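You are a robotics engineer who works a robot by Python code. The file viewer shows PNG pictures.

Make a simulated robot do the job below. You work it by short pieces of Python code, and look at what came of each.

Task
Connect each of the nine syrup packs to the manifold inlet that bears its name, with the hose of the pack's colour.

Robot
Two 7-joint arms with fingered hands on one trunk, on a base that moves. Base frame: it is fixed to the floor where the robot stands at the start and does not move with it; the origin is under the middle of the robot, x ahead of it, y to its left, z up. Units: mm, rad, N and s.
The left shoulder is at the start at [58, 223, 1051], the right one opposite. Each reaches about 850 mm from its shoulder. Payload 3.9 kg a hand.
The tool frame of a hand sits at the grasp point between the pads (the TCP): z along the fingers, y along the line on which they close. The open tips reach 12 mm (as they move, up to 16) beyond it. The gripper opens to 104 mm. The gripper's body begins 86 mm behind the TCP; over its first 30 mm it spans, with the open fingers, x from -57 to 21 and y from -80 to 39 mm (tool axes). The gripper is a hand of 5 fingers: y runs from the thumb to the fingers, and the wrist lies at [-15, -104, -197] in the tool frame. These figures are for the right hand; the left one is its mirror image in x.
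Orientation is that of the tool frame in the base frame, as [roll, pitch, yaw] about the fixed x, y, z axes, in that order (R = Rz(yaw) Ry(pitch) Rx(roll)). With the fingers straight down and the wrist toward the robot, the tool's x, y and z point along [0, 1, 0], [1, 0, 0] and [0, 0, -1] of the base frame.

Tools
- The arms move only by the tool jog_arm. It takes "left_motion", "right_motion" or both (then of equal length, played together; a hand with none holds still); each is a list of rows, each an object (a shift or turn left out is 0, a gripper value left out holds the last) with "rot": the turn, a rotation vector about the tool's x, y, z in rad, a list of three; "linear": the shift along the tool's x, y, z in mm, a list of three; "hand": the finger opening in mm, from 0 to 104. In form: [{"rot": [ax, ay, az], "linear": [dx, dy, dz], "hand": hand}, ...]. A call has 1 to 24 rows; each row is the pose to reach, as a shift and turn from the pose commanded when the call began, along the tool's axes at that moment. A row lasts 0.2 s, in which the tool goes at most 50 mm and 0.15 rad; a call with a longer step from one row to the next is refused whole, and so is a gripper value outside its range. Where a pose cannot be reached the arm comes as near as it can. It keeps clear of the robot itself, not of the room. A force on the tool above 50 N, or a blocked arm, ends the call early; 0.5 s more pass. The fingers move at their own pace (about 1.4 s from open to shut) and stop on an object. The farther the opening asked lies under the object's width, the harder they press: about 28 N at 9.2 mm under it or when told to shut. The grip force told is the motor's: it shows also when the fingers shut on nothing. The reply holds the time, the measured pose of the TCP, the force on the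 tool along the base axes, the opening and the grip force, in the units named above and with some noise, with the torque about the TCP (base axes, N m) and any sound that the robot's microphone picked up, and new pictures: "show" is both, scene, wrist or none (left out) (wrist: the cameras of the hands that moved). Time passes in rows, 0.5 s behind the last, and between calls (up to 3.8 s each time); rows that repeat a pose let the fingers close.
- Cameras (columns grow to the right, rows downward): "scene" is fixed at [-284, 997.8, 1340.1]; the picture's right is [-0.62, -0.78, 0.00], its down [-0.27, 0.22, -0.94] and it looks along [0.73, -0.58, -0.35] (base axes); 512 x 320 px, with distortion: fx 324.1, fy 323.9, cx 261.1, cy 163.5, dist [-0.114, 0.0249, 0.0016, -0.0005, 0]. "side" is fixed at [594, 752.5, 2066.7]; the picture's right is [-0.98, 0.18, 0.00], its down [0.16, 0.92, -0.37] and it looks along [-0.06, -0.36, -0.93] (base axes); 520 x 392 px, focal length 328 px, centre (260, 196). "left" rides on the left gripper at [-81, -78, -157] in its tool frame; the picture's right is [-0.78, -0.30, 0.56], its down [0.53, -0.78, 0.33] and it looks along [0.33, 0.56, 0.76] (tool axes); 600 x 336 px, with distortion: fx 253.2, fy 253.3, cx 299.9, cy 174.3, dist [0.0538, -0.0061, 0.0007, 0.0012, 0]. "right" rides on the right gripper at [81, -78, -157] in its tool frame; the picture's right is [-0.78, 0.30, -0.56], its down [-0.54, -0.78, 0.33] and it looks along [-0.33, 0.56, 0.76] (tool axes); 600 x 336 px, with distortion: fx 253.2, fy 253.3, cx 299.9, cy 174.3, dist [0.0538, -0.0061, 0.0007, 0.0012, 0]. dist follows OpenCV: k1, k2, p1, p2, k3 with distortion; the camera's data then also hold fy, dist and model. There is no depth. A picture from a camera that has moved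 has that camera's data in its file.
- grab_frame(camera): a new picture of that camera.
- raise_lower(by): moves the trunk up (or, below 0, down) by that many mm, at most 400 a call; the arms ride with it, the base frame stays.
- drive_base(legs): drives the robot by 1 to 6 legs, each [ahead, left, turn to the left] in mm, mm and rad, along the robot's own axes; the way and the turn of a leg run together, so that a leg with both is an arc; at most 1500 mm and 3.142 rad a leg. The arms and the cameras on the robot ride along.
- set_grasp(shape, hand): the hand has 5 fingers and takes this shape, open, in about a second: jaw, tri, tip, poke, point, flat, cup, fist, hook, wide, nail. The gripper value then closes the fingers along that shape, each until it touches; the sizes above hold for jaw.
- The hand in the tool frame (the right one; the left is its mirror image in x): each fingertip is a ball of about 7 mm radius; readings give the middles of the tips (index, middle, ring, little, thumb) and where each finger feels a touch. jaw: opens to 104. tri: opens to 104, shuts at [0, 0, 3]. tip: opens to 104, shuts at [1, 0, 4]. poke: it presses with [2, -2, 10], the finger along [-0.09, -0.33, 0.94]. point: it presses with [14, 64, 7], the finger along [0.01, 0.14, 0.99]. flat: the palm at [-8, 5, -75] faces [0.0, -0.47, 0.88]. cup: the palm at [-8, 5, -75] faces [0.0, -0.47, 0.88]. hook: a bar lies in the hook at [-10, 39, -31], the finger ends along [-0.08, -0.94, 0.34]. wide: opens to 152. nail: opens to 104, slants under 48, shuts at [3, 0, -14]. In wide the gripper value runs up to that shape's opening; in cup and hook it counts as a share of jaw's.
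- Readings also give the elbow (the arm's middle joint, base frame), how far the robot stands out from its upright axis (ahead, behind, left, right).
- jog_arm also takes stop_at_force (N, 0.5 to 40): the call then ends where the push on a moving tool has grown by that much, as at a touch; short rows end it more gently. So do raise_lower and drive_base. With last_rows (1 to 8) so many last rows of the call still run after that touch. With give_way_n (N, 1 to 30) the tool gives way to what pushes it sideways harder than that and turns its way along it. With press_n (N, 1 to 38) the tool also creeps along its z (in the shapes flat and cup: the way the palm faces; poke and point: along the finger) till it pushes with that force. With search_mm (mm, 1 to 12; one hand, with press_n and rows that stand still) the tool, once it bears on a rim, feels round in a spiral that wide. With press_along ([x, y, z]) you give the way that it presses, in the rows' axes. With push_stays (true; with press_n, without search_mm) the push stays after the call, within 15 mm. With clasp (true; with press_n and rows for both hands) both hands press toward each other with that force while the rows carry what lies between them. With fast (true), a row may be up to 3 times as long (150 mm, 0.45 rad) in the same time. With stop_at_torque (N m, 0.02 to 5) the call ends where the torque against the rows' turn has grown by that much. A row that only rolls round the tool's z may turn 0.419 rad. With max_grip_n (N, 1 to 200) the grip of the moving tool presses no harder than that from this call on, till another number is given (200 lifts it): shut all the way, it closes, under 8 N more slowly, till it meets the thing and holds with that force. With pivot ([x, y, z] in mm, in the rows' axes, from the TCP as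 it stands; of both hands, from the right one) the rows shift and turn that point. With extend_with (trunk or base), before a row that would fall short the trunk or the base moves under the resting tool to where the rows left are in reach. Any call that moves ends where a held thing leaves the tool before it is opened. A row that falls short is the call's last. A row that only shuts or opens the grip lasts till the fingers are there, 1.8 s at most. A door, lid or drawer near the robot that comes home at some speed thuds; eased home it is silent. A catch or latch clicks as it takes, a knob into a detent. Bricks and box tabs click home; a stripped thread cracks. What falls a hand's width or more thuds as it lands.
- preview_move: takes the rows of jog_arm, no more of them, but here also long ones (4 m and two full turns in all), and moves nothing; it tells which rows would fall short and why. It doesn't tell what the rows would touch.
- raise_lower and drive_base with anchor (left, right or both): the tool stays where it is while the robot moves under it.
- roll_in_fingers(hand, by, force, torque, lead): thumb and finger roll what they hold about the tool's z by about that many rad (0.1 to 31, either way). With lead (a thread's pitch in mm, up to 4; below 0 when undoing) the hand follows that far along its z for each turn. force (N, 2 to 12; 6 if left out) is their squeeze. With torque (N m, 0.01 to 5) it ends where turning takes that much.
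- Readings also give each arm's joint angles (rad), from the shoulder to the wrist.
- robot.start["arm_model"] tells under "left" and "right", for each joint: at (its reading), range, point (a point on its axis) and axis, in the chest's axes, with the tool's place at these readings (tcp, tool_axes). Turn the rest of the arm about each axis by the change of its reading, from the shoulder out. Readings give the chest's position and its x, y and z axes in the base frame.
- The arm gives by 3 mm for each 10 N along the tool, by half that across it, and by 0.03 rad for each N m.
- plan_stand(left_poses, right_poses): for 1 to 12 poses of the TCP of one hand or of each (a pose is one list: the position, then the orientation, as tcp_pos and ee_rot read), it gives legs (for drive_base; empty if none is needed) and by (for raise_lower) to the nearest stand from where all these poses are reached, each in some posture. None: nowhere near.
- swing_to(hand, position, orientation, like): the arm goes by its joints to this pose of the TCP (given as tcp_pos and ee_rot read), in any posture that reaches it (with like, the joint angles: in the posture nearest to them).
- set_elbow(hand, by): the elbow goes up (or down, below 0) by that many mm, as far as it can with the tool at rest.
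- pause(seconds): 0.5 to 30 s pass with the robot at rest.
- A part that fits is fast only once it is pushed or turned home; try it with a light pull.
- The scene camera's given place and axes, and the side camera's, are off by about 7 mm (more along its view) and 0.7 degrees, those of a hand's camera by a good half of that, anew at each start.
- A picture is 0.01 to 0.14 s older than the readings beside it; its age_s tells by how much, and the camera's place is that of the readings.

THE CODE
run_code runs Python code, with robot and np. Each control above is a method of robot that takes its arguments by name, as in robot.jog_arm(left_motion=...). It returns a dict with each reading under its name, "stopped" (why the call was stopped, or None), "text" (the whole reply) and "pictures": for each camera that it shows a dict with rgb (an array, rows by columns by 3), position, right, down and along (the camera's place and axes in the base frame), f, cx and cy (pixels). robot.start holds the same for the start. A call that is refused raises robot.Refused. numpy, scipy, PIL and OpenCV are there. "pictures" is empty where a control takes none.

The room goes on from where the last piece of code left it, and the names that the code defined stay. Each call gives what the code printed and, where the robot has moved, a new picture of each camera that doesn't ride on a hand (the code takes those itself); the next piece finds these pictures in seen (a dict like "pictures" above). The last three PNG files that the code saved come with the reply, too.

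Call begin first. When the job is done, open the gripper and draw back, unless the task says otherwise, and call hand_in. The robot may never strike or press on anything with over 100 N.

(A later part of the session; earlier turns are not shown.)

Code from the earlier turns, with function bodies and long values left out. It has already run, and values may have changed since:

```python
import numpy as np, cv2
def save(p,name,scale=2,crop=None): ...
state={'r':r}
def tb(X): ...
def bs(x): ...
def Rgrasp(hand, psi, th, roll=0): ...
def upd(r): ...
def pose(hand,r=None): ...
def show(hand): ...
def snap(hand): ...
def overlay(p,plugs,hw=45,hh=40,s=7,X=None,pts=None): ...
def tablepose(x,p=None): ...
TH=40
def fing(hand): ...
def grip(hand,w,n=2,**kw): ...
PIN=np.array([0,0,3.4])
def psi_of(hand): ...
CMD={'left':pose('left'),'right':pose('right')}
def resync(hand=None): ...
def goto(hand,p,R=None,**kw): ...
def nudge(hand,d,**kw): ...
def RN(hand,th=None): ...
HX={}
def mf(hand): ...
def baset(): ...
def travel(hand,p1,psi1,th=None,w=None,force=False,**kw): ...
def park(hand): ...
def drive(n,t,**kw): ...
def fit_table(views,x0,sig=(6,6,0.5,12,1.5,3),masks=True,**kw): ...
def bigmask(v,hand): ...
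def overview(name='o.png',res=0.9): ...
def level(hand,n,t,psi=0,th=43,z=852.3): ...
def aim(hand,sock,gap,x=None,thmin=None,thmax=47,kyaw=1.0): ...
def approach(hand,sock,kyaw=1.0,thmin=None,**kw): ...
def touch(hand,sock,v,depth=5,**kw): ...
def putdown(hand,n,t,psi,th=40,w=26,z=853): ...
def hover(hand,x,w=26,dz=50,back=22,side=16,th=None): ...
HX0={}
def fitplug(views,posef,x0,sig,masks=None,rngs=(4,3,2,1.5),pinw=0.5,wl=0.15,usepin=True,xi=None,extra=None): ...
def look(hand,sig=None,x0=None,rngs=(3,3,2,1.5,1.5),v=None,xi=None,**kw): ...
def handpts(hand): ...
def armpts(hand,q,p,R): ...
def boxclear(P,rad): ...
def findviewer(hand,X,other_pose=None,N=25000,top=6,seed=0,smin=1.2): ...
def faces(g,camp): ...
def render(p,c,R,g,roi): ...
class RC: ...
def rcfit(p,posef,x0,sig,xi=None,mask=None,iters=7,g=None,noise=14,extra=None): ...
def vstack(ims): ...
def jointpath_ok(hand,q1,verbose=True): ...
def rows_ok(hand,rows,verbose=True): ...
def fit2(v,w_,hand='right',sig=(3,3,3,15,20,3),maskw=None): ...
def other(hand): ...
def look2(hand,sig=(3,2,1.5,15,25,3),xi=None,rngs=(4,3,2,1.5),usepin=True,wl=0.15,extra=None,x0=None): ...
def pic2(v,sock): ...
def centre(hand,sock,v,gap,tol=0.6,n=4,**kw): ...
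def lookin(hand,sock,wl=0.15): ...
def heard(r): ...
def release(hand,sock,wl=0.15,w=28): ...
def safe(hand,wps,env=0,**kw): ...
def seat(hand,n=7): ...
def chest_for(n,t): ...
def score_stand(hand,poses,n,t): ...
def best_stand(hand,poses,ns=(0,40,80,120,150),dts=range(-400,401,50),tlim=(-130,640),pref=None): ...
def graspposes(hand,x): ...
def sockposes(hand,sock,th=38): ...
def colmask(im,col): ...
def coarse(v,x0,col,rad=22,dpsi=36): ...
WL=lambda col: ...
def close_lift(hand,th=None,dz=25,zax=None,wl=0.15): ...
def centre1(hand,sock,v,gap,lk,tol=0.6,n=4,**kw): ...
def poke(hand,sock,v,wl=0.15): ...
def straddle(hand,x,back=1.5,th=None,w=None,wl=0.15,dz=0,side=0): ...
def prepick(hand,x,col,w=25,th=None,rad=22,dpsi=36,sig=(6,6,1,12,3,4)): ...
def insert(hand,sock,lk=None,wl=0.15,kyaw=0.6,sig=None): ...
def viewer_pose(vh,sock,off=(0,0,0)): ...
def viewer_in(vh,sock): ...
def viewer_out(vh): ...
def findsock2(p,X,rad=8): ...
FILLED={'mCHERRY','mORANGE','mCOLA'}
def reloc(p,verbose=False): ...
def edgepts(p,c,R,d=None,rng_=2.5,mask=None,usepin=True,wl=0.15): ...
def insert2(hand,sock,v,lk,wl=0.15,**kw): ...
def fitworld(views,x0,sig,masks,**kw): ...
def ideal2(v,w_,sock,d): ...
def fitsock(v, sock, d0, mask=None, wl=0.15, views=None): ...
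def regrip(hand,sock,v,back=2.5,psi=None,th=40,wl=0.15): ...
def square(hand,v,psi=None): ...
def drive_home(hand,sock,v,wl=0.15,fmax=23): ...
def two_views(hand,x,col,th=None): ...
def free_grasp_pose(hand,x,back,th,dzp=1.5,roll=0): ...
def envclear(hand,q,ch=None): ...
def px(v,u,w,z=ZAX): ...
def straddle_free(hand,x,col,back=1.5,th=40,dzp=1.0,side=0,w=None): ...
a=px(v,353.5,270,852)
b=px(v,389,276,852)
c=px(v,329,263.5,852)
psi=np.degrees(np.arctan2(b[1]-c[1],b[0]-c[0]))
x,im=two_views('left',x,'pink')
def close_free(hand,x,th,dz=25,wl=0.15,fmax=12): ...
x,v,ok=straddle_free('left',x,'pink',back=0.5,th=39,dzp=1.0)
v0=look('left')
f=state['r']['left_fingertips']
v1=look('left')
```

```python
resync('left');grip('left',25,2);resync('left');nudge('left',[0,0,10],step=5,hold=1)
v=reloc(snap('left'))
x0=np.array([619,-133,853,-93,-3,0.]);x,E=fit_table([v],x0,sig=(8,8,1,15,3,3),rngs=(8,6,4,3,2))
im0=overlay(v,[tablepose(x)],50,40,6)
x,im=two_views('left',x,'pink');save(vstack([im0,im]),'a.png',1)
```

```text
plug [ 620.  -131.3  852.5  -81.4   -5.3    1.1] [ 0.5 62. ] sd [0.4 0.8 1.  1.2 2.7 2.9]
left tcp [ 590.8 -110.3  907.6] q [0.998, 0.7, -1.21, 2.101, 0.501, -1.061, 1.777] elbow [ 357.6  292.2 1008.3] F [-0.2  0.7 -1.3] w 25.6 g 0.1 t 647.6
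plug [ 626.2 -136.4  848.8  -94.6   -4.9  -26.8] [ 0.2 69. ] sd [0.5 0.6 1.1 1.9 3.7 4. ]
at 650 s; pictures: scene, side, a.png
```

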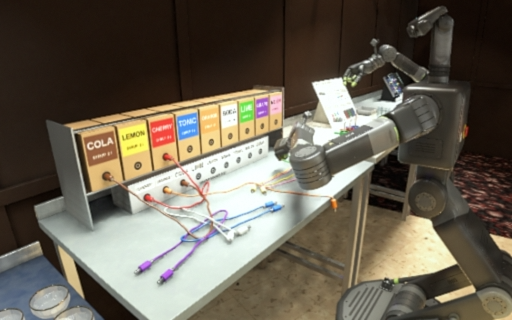

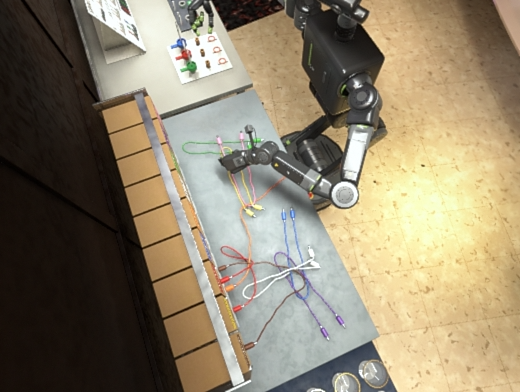

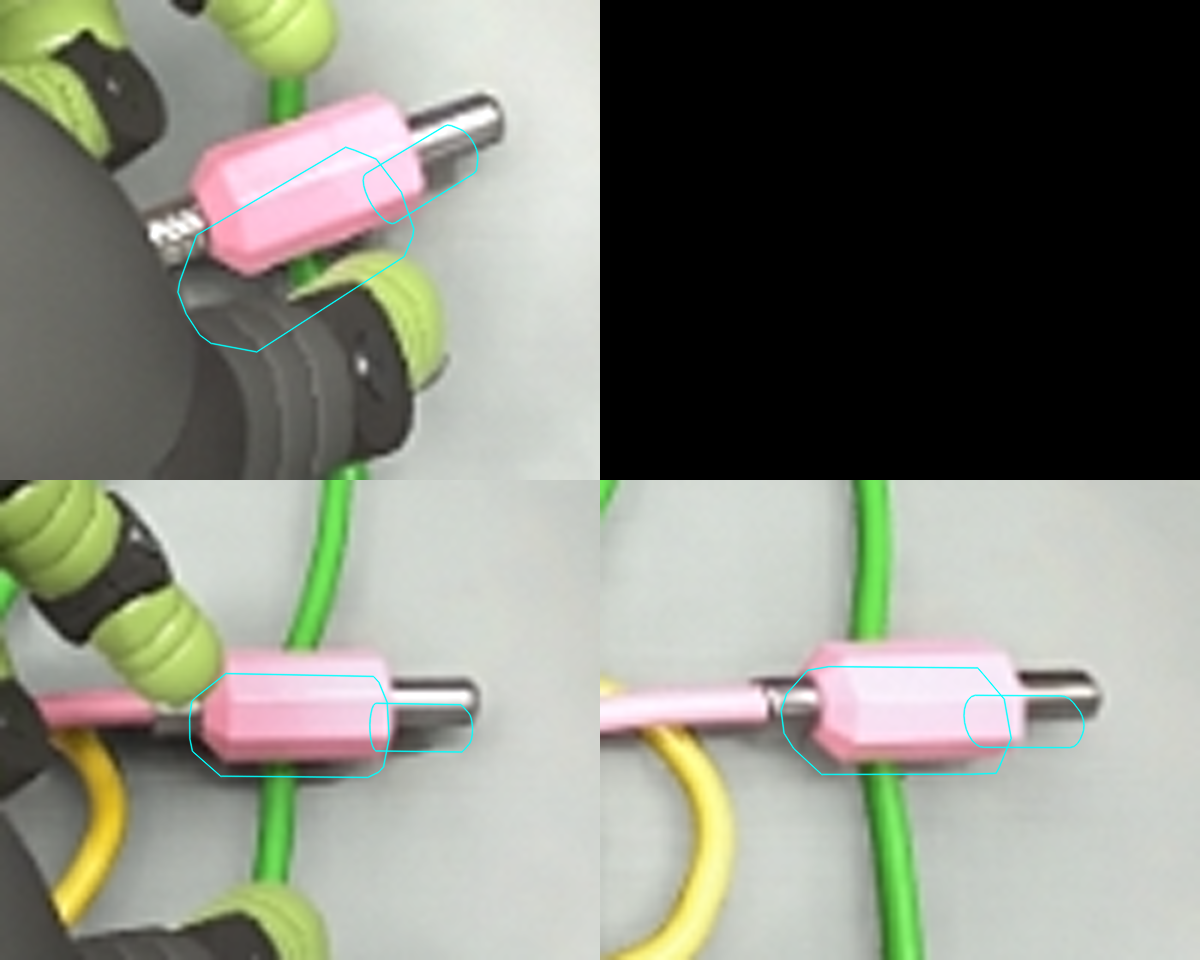

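```python
_colmask0=colmask
def colmask(im,col):
    if col=='pink':
        f=im.astype(np.float32);return np.clip(((f[...,0]-f[...,1])+(f[...,2]-f[...,1])-12)/25,0,1).astype(np.float32)*(f[...,2]>f[...,1]-5)
    return _colmask0(im,col)
v=reloc(snap('left'))
x=coarse(v,np.array([628,-138,853,-95,0,0.]),'pink',rad=14,dpsi=16);x[4]=-5
x,im=two_views('left',x,'pink');save(im,'a.png',1)
```

```text
coarse [   0.7  628.5 -139.5  -91. ]
left tcp [ 602.7 -115.1  908.5] q [1.075, 0.719, -1.246, 1.99, 0.721, -0.874, 1.534] elbow [ 366.   296.1 1024.1] F [-0.1  0.1  0.2] w 25.6 g 0.0 t 653.2
plug [ 627.2 -136.4  854.5  -93.7   -2.4   -1.4] [  0.3 199. ] sd [0.2 0.3 0.5 0.6 1.6 3.7]
at 655 s; pictures: scene, side, a.png
```

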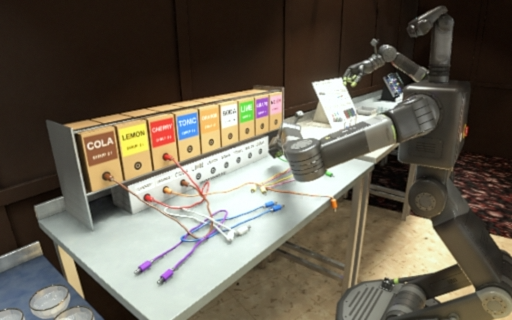

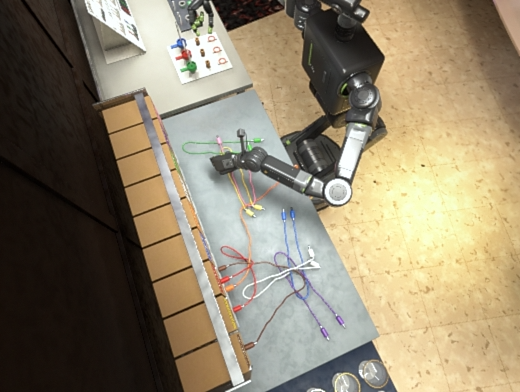

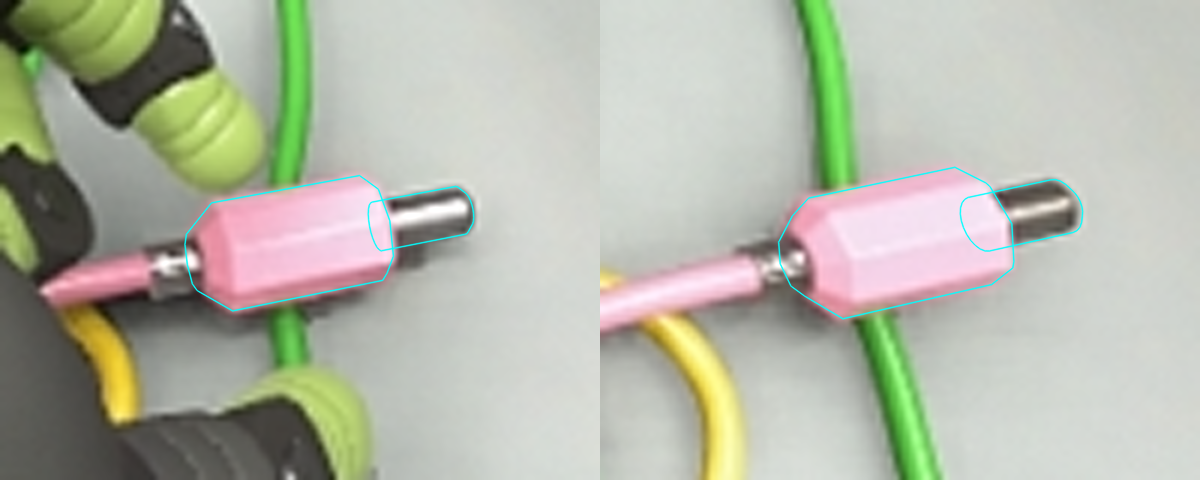

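```python
x,v,ok=straddle_free('left',x,'pink',back=0.5,th=40,dzp=0.8)
if ok:
    v0=close_free('left',x,40,dz=18,fmax=13)
    r=travel('left',bs([715,-30,880]),-20,th=40,step=10,hold=1);fing('left')
    v1=look('left')
    save(np.hstack([overlay(z,[z['plug']],60,50,5) for z in (v0,v1)]),'a.png',1);save(v1,'b.png',2)
```

```text
plug [ 627.7 -136.6  854.6  -93.8   -2.6   -1. ] [  0.2 122. ] sd [0.1 0.2 0.3 0.6 0.9 1.9]
corr [ -0.2  -0.6 -14.6]
left tcp [ 626.  -133.5  859.1] q [1.04, 0.628, -1.304, 1.794, 0.726, -0.73, 1.426] elbow [ 374.3  271.2 1006.7] F [-1.  -0.2 -0.2] w 25.6 g 0.0 t 660.9
t 660.9 w 25.6 g 0.0 idx [-0.5, 20.3, 3.9] th [0.4, -20.7, 2.3] touch None
t 663.0 w 14.3 g 12.8 idx [-0.6, 12.5, 3.6] th [-0.3, -13.2, 2.6] touch [[-1.4, 8.8, 4.0], None, None, None, [-0.1, -8.2, 3.0]]
x0 [ 0.9 -0.8 -1.2  0.  -2.6  0. ] tool z 858.4315106397863 859.3
ns 2 inhand [ 1.1 -0.2 -0.8 -2.  -3.  -0.3] fit 0.16 87 | tip [ 622.7 -165.7  853.3] yaw -96.1 pitch -3.2
t 663.9 w 14.3 g 12.9 idx [-0.6, 12.5, 3.6] th [-0.3, -13.2, 2.6] touch [[-1.0, 9.1, 3.9], None, None, None, [0.3, -7.8, 3.1]]
t 667.4 w 14.3 g 13.2 idx [-0.6, 12.5, 3.6] th [-0.3, -13.2, 2.6] touch [[-1.1, 9.5, 4.2], None, None, None, [0.1, -7.9, 1.8]]
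ns 5 inhand [ 1.5 -0.2 -0.8 -0.7 -2.7 -0.1] fit 0.14 93 | tip [744.2 -40.7 875.1] yaw -20.9 pitch -2.8
at 668 s; pictures: scene, side, a.png, b.png
```

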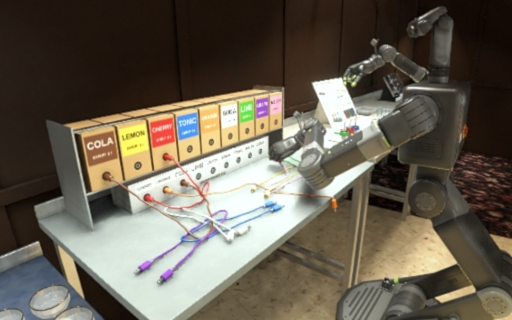

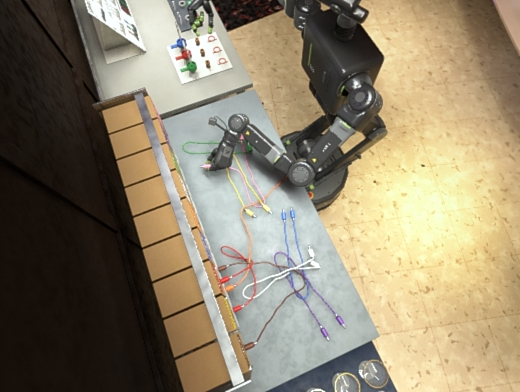

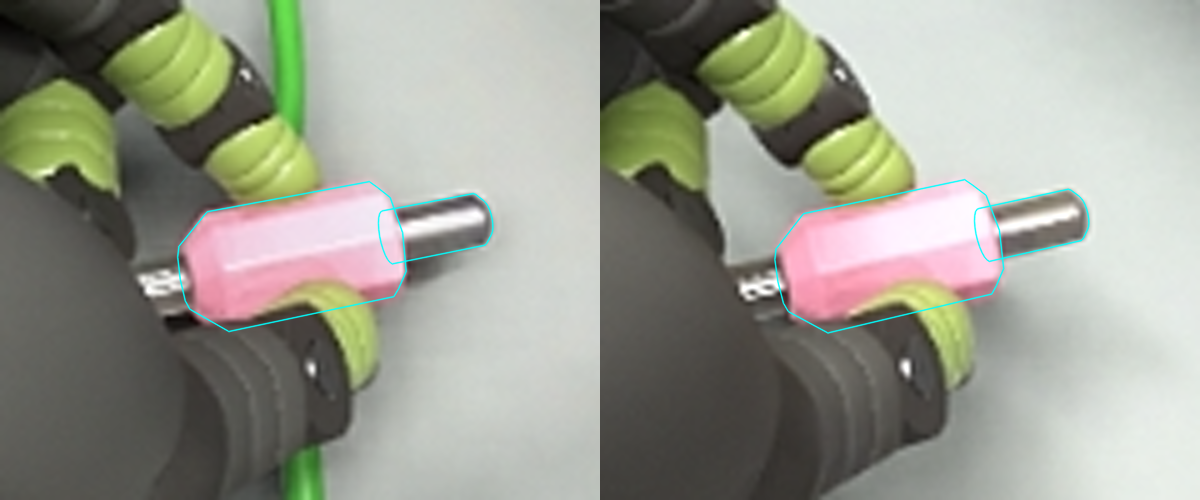

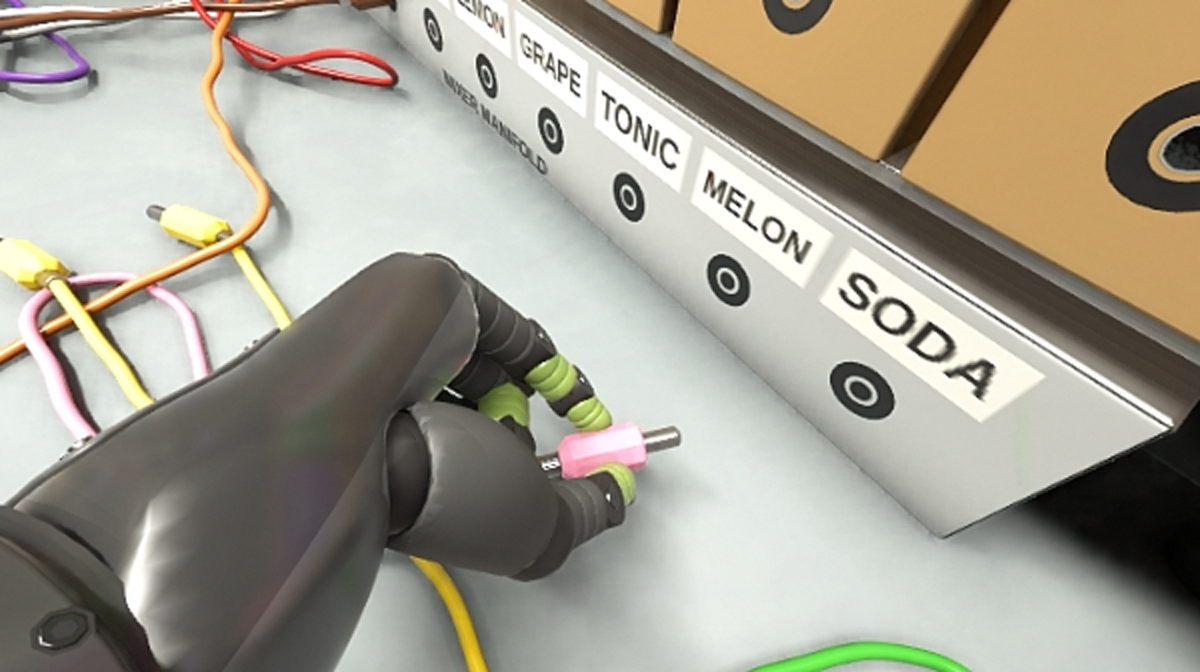

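```python
def setgrip(hand,f):
    grip(hand,0,3,max_grip_n=f);fing(hand)
setgrip('left',15);setgrip('left',17)
v=look('left')
def insert3(hand,sock,lk=None,wl=0.15,kyaw=0.6,sig=None):
    d=insert(hand,sock,lk,wl,kyaw,sig)
    if d: FILLED.add(sock)
    return d
f=state['r']['left_fingertips']
if abs(f[0][0]-f[4][0])<3.5:
    travel('left',bs([745,0,886]),0,th=42,step=12)
    print(insert3('left','mMELON'))
```

```text
t 668.6 w 14.0 g 15.4 idx [-1.3, 11.7, 2.7] th [-0.3, -13.2, 2.6] touch [[-0.3, 7.6, 2.4], None, None, None, [0.1, -8.6, 3.2]]
t 669.3 w 13.0 g 17.8 idx [-1.2, 12.7, 4.5] th [-0.3, -13.2, 2.6] touch [[-0.9, 9.0, 4.1], None, None, None, [0.3, -8.2, 2.5]]
ns 5 inhand [ 1.3 -0.2 -0.8 -2.2 -2.5  0. ] fit 0.15 92 | tip [743.7 -41.6 875. ] yaw -22.4 pitch -2.6
check: err 0.000 margin 0.18 minJ4 1.04 clear (32, 'rack') qend [1.1, 0.07, -1.02, 1.04, -0.08, -1.68, 2.51]
ns 5 inhand [ 1.8 -0.3 -0.7 -1.5 -1.4 -0. ] fit 0.21 80 | tip [805.5   6.6 879.2] yaw -0.6 pitch 1.3
  err [11.5 -2.   0.5]
ns 6 inhand [ 1.9 -0.3 -0.7 -2.6  0.6  0. ] fit 0.2 79 | tip [811.5   4.2 881.6] yaw -1.2 pitch 3.3
  err [ 5.5  0.4 -1.9]
ns 6 inhand [ 1.9 -0.3 -0.7 -2.6  0.8  0.1] fit 0.2 80 | tip [812.6   4.5 879.3] yaw -1.2 pitch 3.4
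  err [4.4 0.1 0.4]
left tcp [787.3   3.5 882.4] q [1.07, 0.093, -1.038, 1.129, -0.086, -1.742, 2.527] elbow [429.1 111.  991.4] F [-0.6  0.4 -0.3] w 12.4 g 17.2 t 675.7
ns 5 inhand [ 1.8 -0.3 -0.7 -2.1  0.9  0. ] fit 0.25 54 | tip [819.7   4.3 880.5] yaw -0.7 pitch 3.6
tip err [-2.8  0.3 -0.8] centre err [26.4 -0.1  1. ]
  in: inhand [ 1.3 -0.3 -0.8 -2.8 -0.1 -0.1] fit 0.21 52 centre err [24.1 -0.7  1. ] yaw -1.3 pitch 2.6 F [-3.   0.2 -0.3] g 16.8
     tips x -1.2 0.4
  in: inhand [ 1.1 -0.2 -0.8 -3.1 -1.3 -0. ] fit 0.3 52 centre err [22.  -0.9  0.4] yaw -1.7 pitch 1.2 F [-3.8  0.4 -0.4] g 17.0
     tips x -1.2 0.4
  in: inhand [ 1.  -0.3 -0.8 -3.  -1.3  0.1] fit 0.23 51 centre err [22.1 -0.8  0.4] yaw -1.6 pitch 1.2 F [-3.8  0.4 -0.4] g 17.0
  in: inhand [ 1.2  0.  -0.8 -1.6 -2.4 -0.3] fit 0.27 53 centre err [19.4 -0.1 -0. ] yaw -0.2 pitch 0.2 F [-4.6  0.4 -0.2] g 16.8
     tips x -1.2 0.6
  !! off target 4.1 0.006
  in: inhand [ 0.6  0.  -0.8 -2.7 -2.1 -0.2] fit 0.22 53 centre err [18.4 -0.5  0.1] yaw -1.2 pitch 0.4 F [-7.3  0.4  0.4] g 16.5
     tips x -1.2 0.6
  !! off target 4.6 0.01
  in: inhand [ 0.   0.2 -0.9 -1.4 -4.4 -0.6] fit 0.24 52 centre err [17.5  0.  -0.7] yaw 0.2 pitch -1.9 F [-10.9   1.7   0. ] g 17.1
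     tips x -1.2 0.8
  >> heard: snap
  !! off target 3.6 0.01
  in: inhand [-0.   0.1 -0.9 -1.1 -4.3  0.1] fit 0.27 51 centre err [13.2  0.1 -0.6] yaw 0.4 pitch -1.8 F [-11.    1.3   0.2] g 16.6
     tips x -1.2 0.7
snap True
left tcp [802.1   3.4 884. ] q [1.103, 0.051, -1.026, 1.016, -0.084, -1.684, 2.513] elbow [ 432.6   96.1 1001. ] F [-11.    1.1   0.6] w 13.1 g 16.6 t 684.7
  in: inhand [ 2.  -0.1 -0.9 -1.6 -1.7 -0.2] fit 0.26 54 centre err [13.1 -0.1  0.1] yaw -0.3 pitch 1.0 F [3.1 1.3 0.6] g 17.1
pull test [3.1 1.3 0.6] held
t 692.2 w 27.6 g 0.1 idx [0.1, 20.4, 4.0] th [-0.7, -21.5, 3.3] touch None
True
at 695 s; pictures: scene, side, a.png
```

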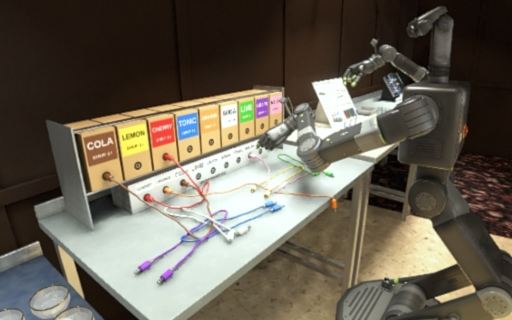

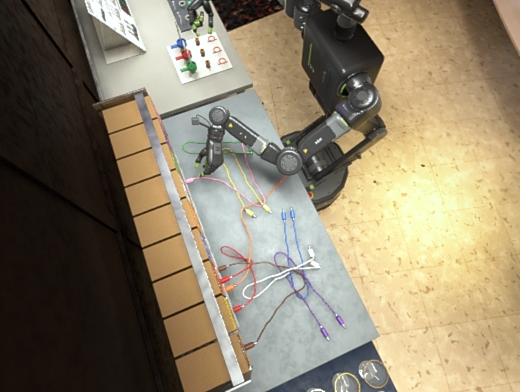

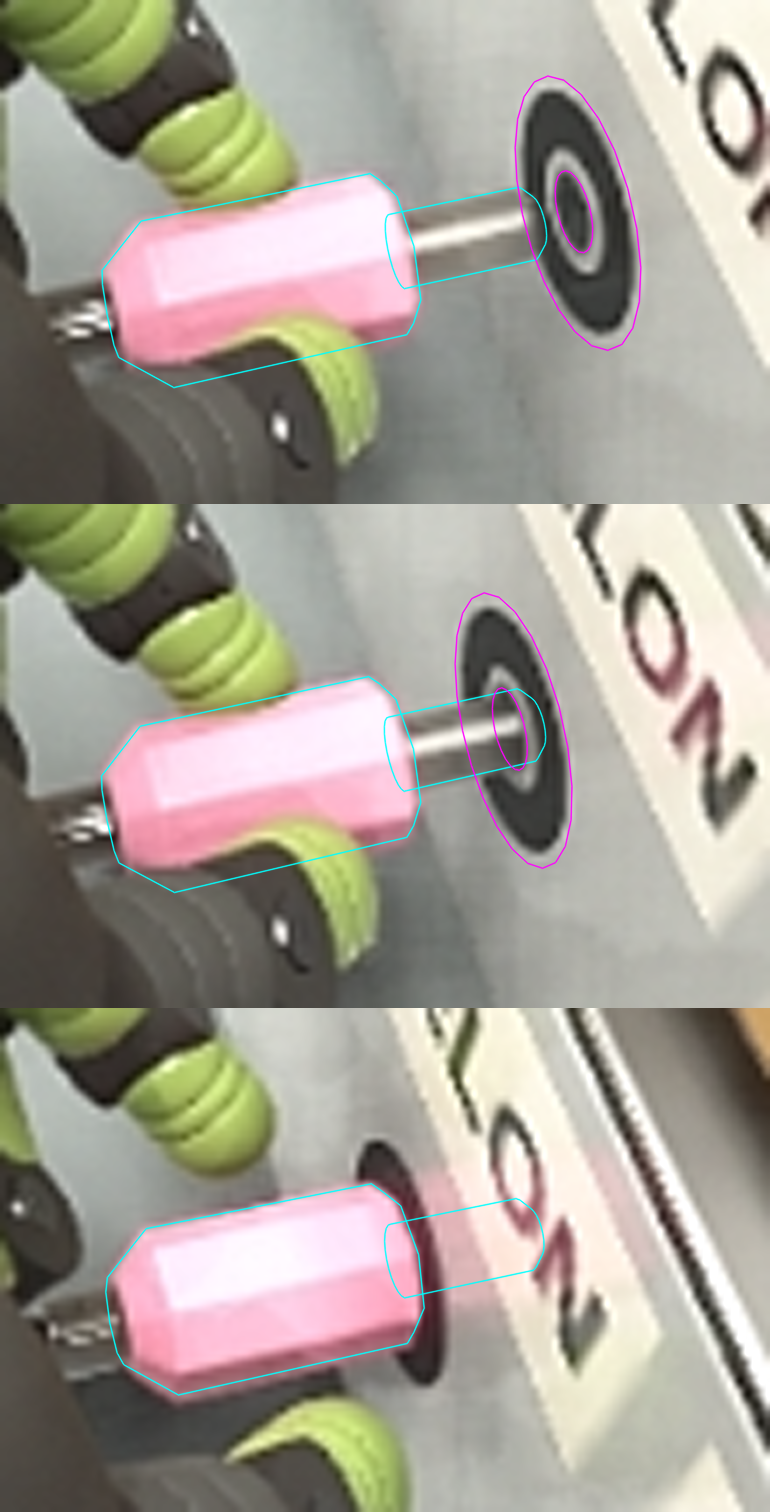

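```python
print(FILLED)
goto('left',bs([700,0,1000]),step=30)
p=reloc(snap('left'))
park('left');overview('b.png')
```

```text
{'mCHERRY', 'mCOLA', 'pCHERRY', 'pCOLA', 'mMELON', 'mORANGE'}
check: err 0.494 margin 0.03 minJ4 1.84 clear (23, 'table') qend [1.15, -0.37, 0.72, 2.07, -0.12, -1.98, -0.09]
Traceback (most recent call last):
  File "code111", line 4, in <module>
    park('left');overview('b.png')
    ~~~~^^^^^^^^
  File "code38", line 32, in park
    return travel(hand,bs([b[0]+430,b[1]+s*270,1170]),-s*80)
  File "code38", line 25, in travel
    if not force: raise RuntimeError('path check failed')
                  ^^^^^^^^^^^^^^^^^^^^^^^^^^^^^^^^^^^^^^^
RuntimeError: path check failed
at 697 s; pictures: scene, side
```

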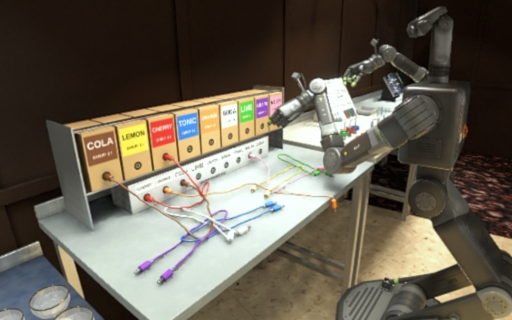

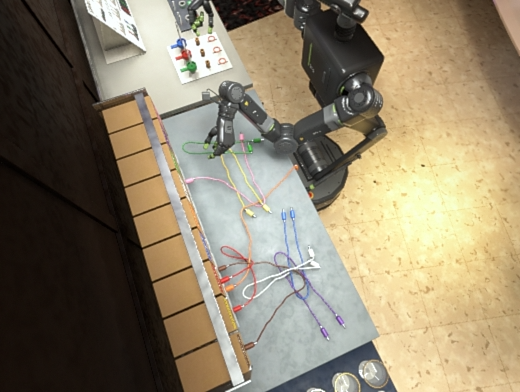

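```python
def park(hand):
    b=baset();s=1 if hand=='left' else -1
    p=tb(CMD[hand][0])
    if abs(psi_of(hand)+s*80)>25 or p[2]<1020:
        if p[2]<950: goto(hand,bs([min(p[0],740),p[1],950]),step=30)
        travel(hand,bs([min(p[0],690),p[1],max(p[2],1030)]),-s*75)
    return travel(hand,bs([b[0]+430,b[1]+s*270,1170]),-s*80)
park('left');show('left');overview('b.png')
```

```text
check: err 0.000 margin 0.05 minJ4 1.75 clear (9, 'table') qend [0.81, 0.06, -0.0, 1.86, 0.42, -1.73, 0.74]
Traceback (most recent call last):
  File "code112", line 8, in <module>
    park('left');show('left');overview('b.png')
    ~~~~^^^^^^^^
  File "code112", line 6, in park
    travel(hand,bs([min(p[0],690),p[1],max(p[2],1030)]),-s*75)
    ~~~~~~^^^^^^^^^^^^^^^^^^^^^^^^^^^^^^^^^^^^^^^^^^^^^^^^^^^^
  File "code38", line 25, in travel
    if not force: raise RuntimeError('path check failed')
                  ^^^^^^^^^^^^^^^^^^^^^^^^^^^^^^^^^^^^^^^
RuntimeError: path check failed
at 697 s; pictures: none, as the robot has not moved
```

```python
show('left')
upd(robot.set_elbow(hand='left',by=120));resync('left');show('left')
```

```text
left tcp [ 699.     0.9 1040. ] q [0.874, -0.225, -0.424, 1.656, -0.836, -2.012, 1.754] elbow [388.   12.9 949.3] F [ 0.5  0.1 -0.3] w 27.6 g 0.1 t 697.3
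left tcp [ 699.2    0.6 1040. ] q [0.874, -0.225, -0.424, 1.656, -0.836, -2.012, 1.754] elbow [388.   12.9 949.3] F [-0.7  0.4  0.1] w 27.6 g 0.0 t 697.7
at 698 s; pictures: scene, side
```

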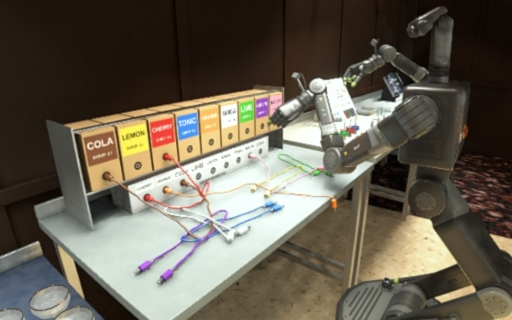

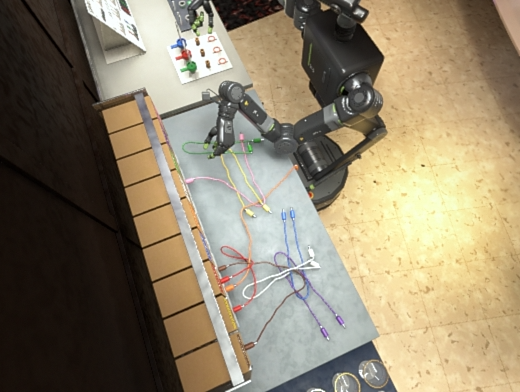

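```python
print(state['r']['text'][:300])
travel('left',bs([700,0,1040]),-25);upd(robot.set_elbow(hand='left',by=100));resync('left');show('left')
travel('left',bs([690,0,1040]),-60);show('left')
upd(robot.set_elbow(hand='left',by=60));resync('left');show('left')
park('left');show('left');overview('b.png')
```

```text
time_s: 697.7
left_tcp_pos: [681.3, 157.1, 1040.0]
left_ee_rot: [-3.137, 0.746, -2.89]
left_wrist_force: [-0.8, 0.2, 0.1]
left_torque: [0.0, 0.01, -0.01]
left_gripper_width: 27.6
left_grasp_force: 0.0
left_shape: tip
left_fingertips: [[0.1, 20.4, 4.0], [8.6, -4.4, -47.3], [24.9, -7.1, -55.1], [37.4,
left tcp [ 699.9    2.2 1037.6] q [1.208, 0.421, -0.967, 1.871, 0.284, -1.95, 2.166] elbow [ 426.9  211.3 1041.5] F [ 0.  -0.3 -0.4] w 27.6 g 0.0 t 701.1
left tcp [ 688.4   -2.  1039.3] q [1.124, 0.679, -0.822, 1.95, 0.679, -1.421, 1.684] elbow [ 380.9  288.8 1042.6] F [ 0.2 -1.   0. ] w 27.6 g 0.0 t 702.6
left tcp [ 688.6   -2.4 1039.1] q [1.344, 0.789, -1.121, 1.95, 0.77, -1.281, 1.852] elbow [ 380.9  313.1 1096.2] F [ 0.3  0.  -0.3] w 27.6 g 0.0 t 703.6
  !! off target 4.1 0.01
left tcp [ 545.5  139.2 1173.9] q [1.468, 1.403, -0.813, 2.066, 1.696, -1.199, 1.126] elbow [ 209.8  413.1 1155.7] F [ 0.4 -0.2  0.3] w 27.6 g 0.1 t 705.5
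at 705 s; pictures: scene, side, b.png
```

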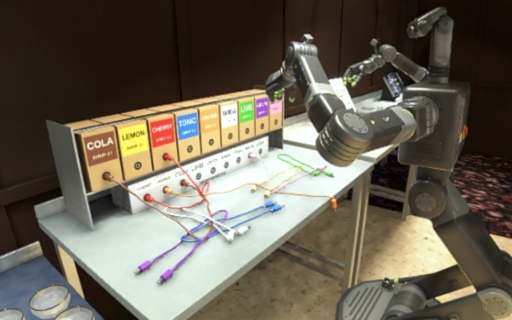

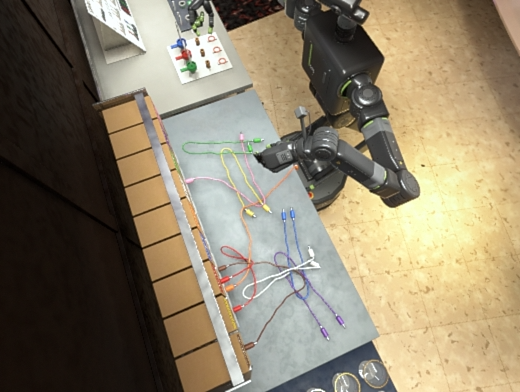

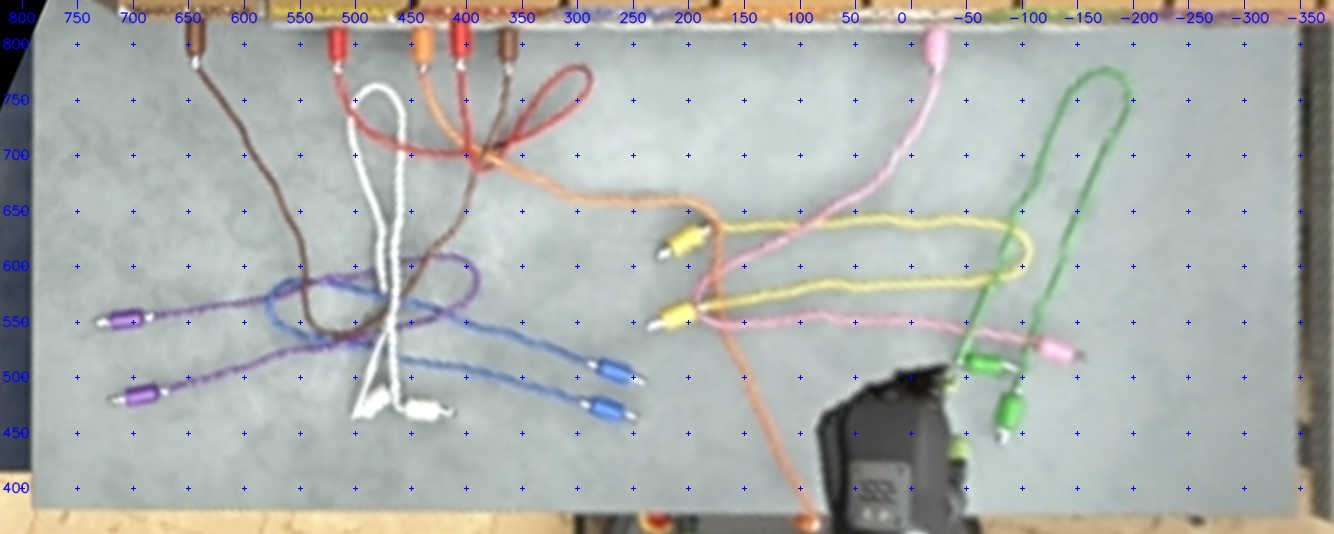

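```python
for hand,psi in (('left',-153),('right',27),('left',-120),('right',60)):
  for th in (10,25,40):
    R=Rgrasp(hand,psi,th)
    ps=[(bs([400,100,855]),R),(bs([400,100,1000]),R),(bs([500,100,990]),R),(bs([520,120,860]),R)]
    try: print(hand,psi,th,best_stand(hand,ps,ns=(-150,-100,-50,0,50)))
    except Exception as e: print(hand,psi,th,'none')
```

```text
[(np.float64(0.45), 50, -95), (np.float64(0.64), 0, -95), (np.float64(0.42), 50, -45), (np.float64(0.6), 0, -45), (np.float64(0.52), -50, -95)]
left -153 10 (50, np.float64(-95.00000000000003))
[(np.float64(0.63), 50, -95), (np.float64(0.58), 50, -45), (np.float64(0.52), 0, -95), (np.float64(0.56), 0, -45), (np.float64(0.56), 50, 5)]
left -153 25 (50, np.float64(-95.00000000000003))
[(np.float64(0.52), 50, -95), (np.float64(0.57), 50, -45), (np.float64(0.6), 50, 5), (np.float64(0.61), 50, 55), (np.float64(0.6), 50, 105)]
left -153 40 (50, np.float64(-95.00000000000003))
[(np.float64(0.41), -150, 505), (np.float64(0.36), -100, 505), (np.float64(0.33), -50, 505), (np.float64(0.32), -150, 455), (np.float64(0.32), 0, 505)]
right 27 10 (-150, np.float64(505.0))
[(np.float64(0.48), -100, 455), (np.float64(0.41), -150, 405), (np.float64(0.52), -150, 455), (np.float64(0.56), -100, 505), (np.float64(0.64), -150, 505)]
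right 27 25 (-100, np.float64(455.0))
[(np.float64(0.46), -150, 355), (np.float64(0.53), -150, 405), (np.float64(0.56), -150, 455), (np.float64(0.45), -100, 505), (np.float64(0.63), -150, 505)]
right 27 40 (-150, np.float64(355.0))
[(np.float64(0.57), -50, -95), (np.float64(0.55), -50, -45), (np.float64(0.39), 0, -95), (np.float64(0.55), -50, 5), (np.float64(0.6), -100, -95)]
left -120 10 (-50, np.float64(-95.00000000000003))
[(np.float64(0.51), 0, -95), (np.float64(0.46), 0, -45), (np.float64(0.65), -50, -95), (np.float64(0.44), 0, 5), (np.float64(0.65), -50, -45)]
left -120 25 (0, np.float64(-95.00000000000003))
[(np.float64(0.46), 50, -95), (np.float64(0.64), 0, -95), (np.float64(0.57), 0, -45), (np.float64(0.48), -50, -95), (np.float64(0.53), 0, 5)]
left -120 40 (50, np.float64(-95.00000000000003))
[(np.float64(0.44), -150, 255), (np.float64(0.42), -100, 305), (np.float64(0.5), -150, 305), (np.float64(0.39), -150, 205), (np.float64(0.51), -100, 355)]
right 60 10 (-150, np.float64(254.99999999999997))
[(np.float64(0.44), -150, 105), (np.float64(0.51), -150, 155), (np.float64(0.47), -100, 205), (np.float64(0.57), -150, 205), (np.float64(0.46), -100, 255)]
right 60 25 (-150, np.float64(104.99999999999997))
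[(np.float64(0.43), -100, 55), (np.float64(0.49), -100, 105), (np.float64(0.41), -150, 55), (np.float64(0.55), -150, 105), (np.float64(0.43), -100, 155)]
right 60 40 (-100, np.float64(54.99999999999997))
at 705 s; pictures: none, as the robot has not moved
```

```python
drive(20,-70)
travel('left',bs([440,120,1000]),-150,th=25,w=25)
travel('left',bs([425,115,915]),-150,th=25,hold=2);show('left')
v1=reloc(snap('left'));save(v1,'a.png',2)
nudge('left',[-50,30,0],hold=2);v2=reloc(snap('left'));save(v2,'b.png',2)
```

```text
base [ 21.2 -73.7   0. ] 0.93
  !! off target 3.6 0.002
left tcp [424.1 114.  915.3] q [1.026, 1.009, -0.979, 1.785, 1.899, -1.234, -0.312] elbow [ 206.5  421.9 1055.6] F [0.3 1.  0.5] w 25.9 g 0.1 t 711.9
at 713 s; pictures: scene, side, a.png, b.png
```

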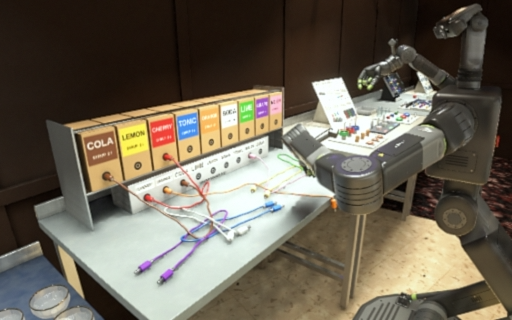

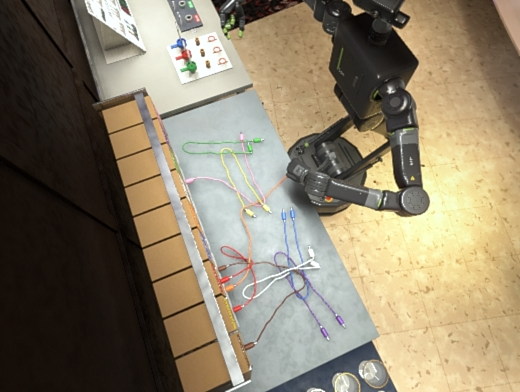

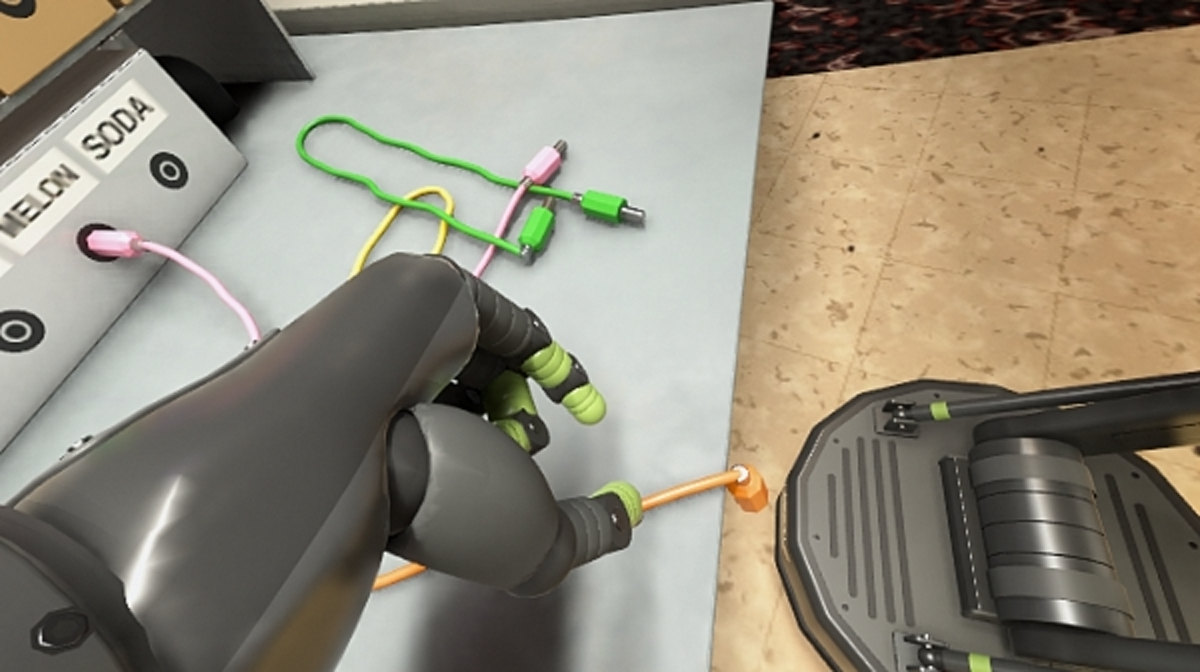

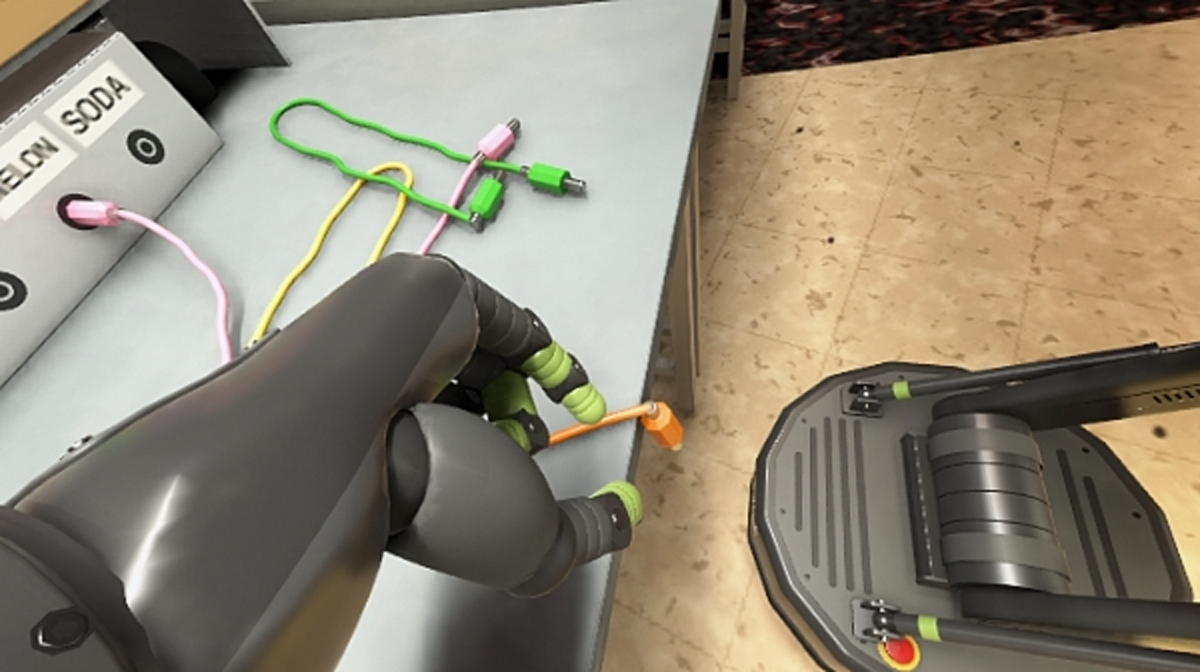

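```python
A=px(v1,369,236.5,843);B=px(v1,328,249.5,843);A2=px(v2,325,204.5,843);B2=px(v2,280,217.5,843);print(A,B,A2,B2)
C1=px(v1,200,287,843);print(C1)
psi=np.degrees(np.arctan2((A-B)[1],(A-B)[0]));print(psi,np.degrees(np.arctan2((A2-B2)[1],(A2-B2)[0])))
d=(B-A)/np.linalg.norm(B-A);G=(A+A2)/2+28*d;print(G)
R=Rgrasp('left',psi,20);p=bs([G[0],G[1],846.6])-R@PIN
goto('left',p+[0,0,45],R,step=20,w=20);goto('left',p+[0,0,12],R,step=8,hold=2,stop_at_force=4)
v=reloc(snap('left'));show('left');fing('left');save(v,'a.png',2)
```

```text
[372.1  90.5 843. ] [408.4 109.3 843. ] [370.7  91.7 843. ] [415.4 112.9 843. ]
[523.4 164.  843. ]
-152.671149649774 -154.6741547391821
[396.2 104.  843. ]
left tcp [398.1 103.9 861.3] q [0.927, 1.037, -1.035, 1.895, 1.77, -1.1, -0.36] elbow [ 188.8  424.1 1041.1] F [-0.3 -0.3  0.6] w 19.3 g 0.0 t 716.0
t 716.0 w 19.3 g 0.0 idx [0.4, 15.9, 3.8] th [0.0, -17.9, 3.2] touch None
at 716 s; pictures: scene, side, a.png
```

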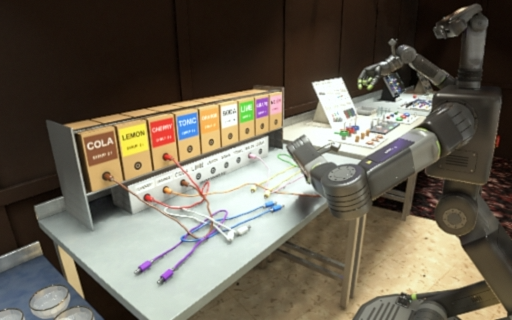

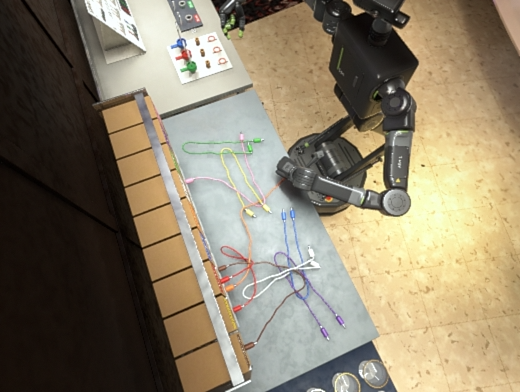

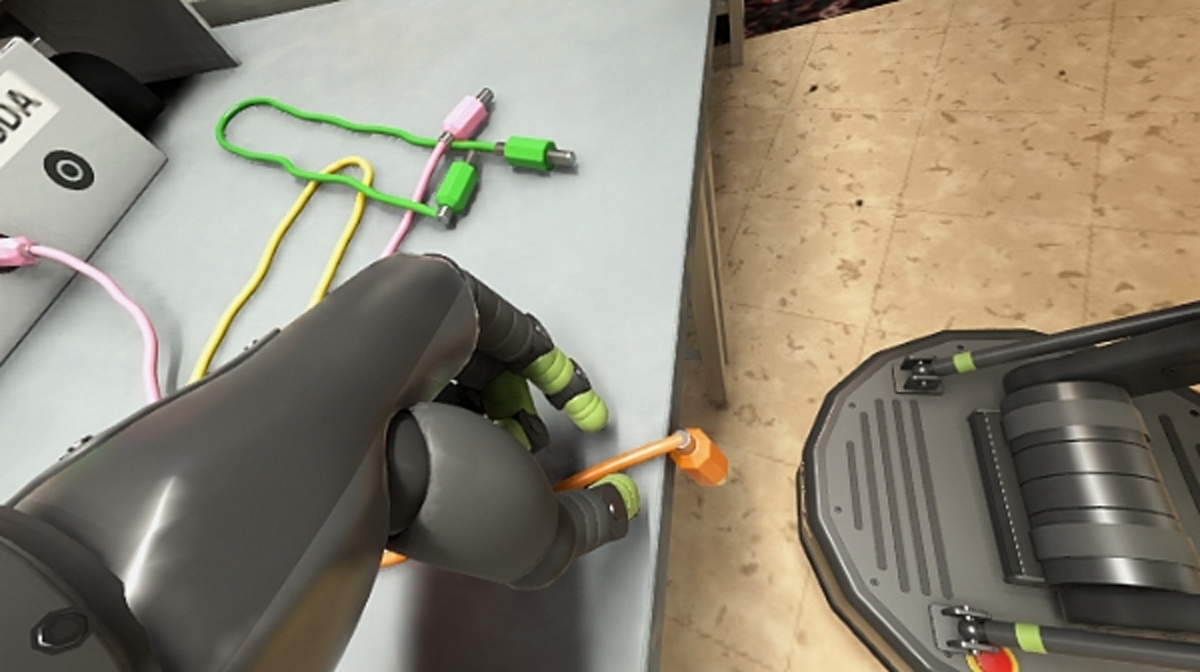

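```python
r=nudge('left',[0,0,-9],step=2,hold=2,stop_at_force=3);show('left');fing('left')
for i in range(8):
    tch=state['r'].get('left_touch');f=mf('left')
    if (tch and any(t is not None for t in tch)) or f[2]>2.5 or pose('left')[0][2]<847.5:break
    nudge('left',[0,0,-0.9],hold=3)
show('left');fing('left')
setgrip('left',10);upd(robot.pause(seconds=0.5));fing('left');show('left')
nudge('left',[0,0,10],step=3,hold=1);fing('left')
v=snap('left');save(v,'a.png',2)
```

```text
left tcp [396.9 103.3 853.1] q [0.911, 1.031, -1.04, 1.888, 1.761, -1.084, -0.37] elbow [ 187.4  421.8 1039.4] F [ 0.1 -0.5  0.1] w 19.3 g 0.0 t 717.6
t 717.6 w 19.3 g 0.0 idx [0.4, 15.9, 3.8] th [0.0, -17.9, 3.2] touch None
left tcp [397.2 102.9 852.7] q [0.911, 1.03, -1.042, 1.887, 1.759, -1.084, -0.37] elbow [ 187.4  421.8 1039.4] F [-0.4  0.6 -0.2] w 19.8 g 0.1 t 718.6
t 718.6 w 19.8 g 0.1 idx [0.4, 15.9, 3.8] th [0.0, -17.9, 3.2] touch [None, None, None, None, [6.4, -19.2, 10.9]]
t 720.4 w 0.2 g 10.5 idx [-1.7, 1.4, 2.6] th [0.4, -5.3, 4.5] touch None
t 721.0 w 0.2 g 10.1 idx [-2.4, -0.6, 2.8] th [0.4, -4.7, 3.5] touch None
left tcp [397.4 101.9 853.8] q [0.911, 1.031, -1.04, 1.888, 1.761, -1.086, -0.37] elbow [ 187.4  421.8 1039.4] F [-0.9  0.1  2.9] w 0.2 g 10.1 t 721.0
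t 722.5 w 0.2 g 9.7 idx [-1.7, 3.5, 3.4] th [1.7, -5.0, 4.5] touch None
at 723 s; pictures: scene, side, a.png
```

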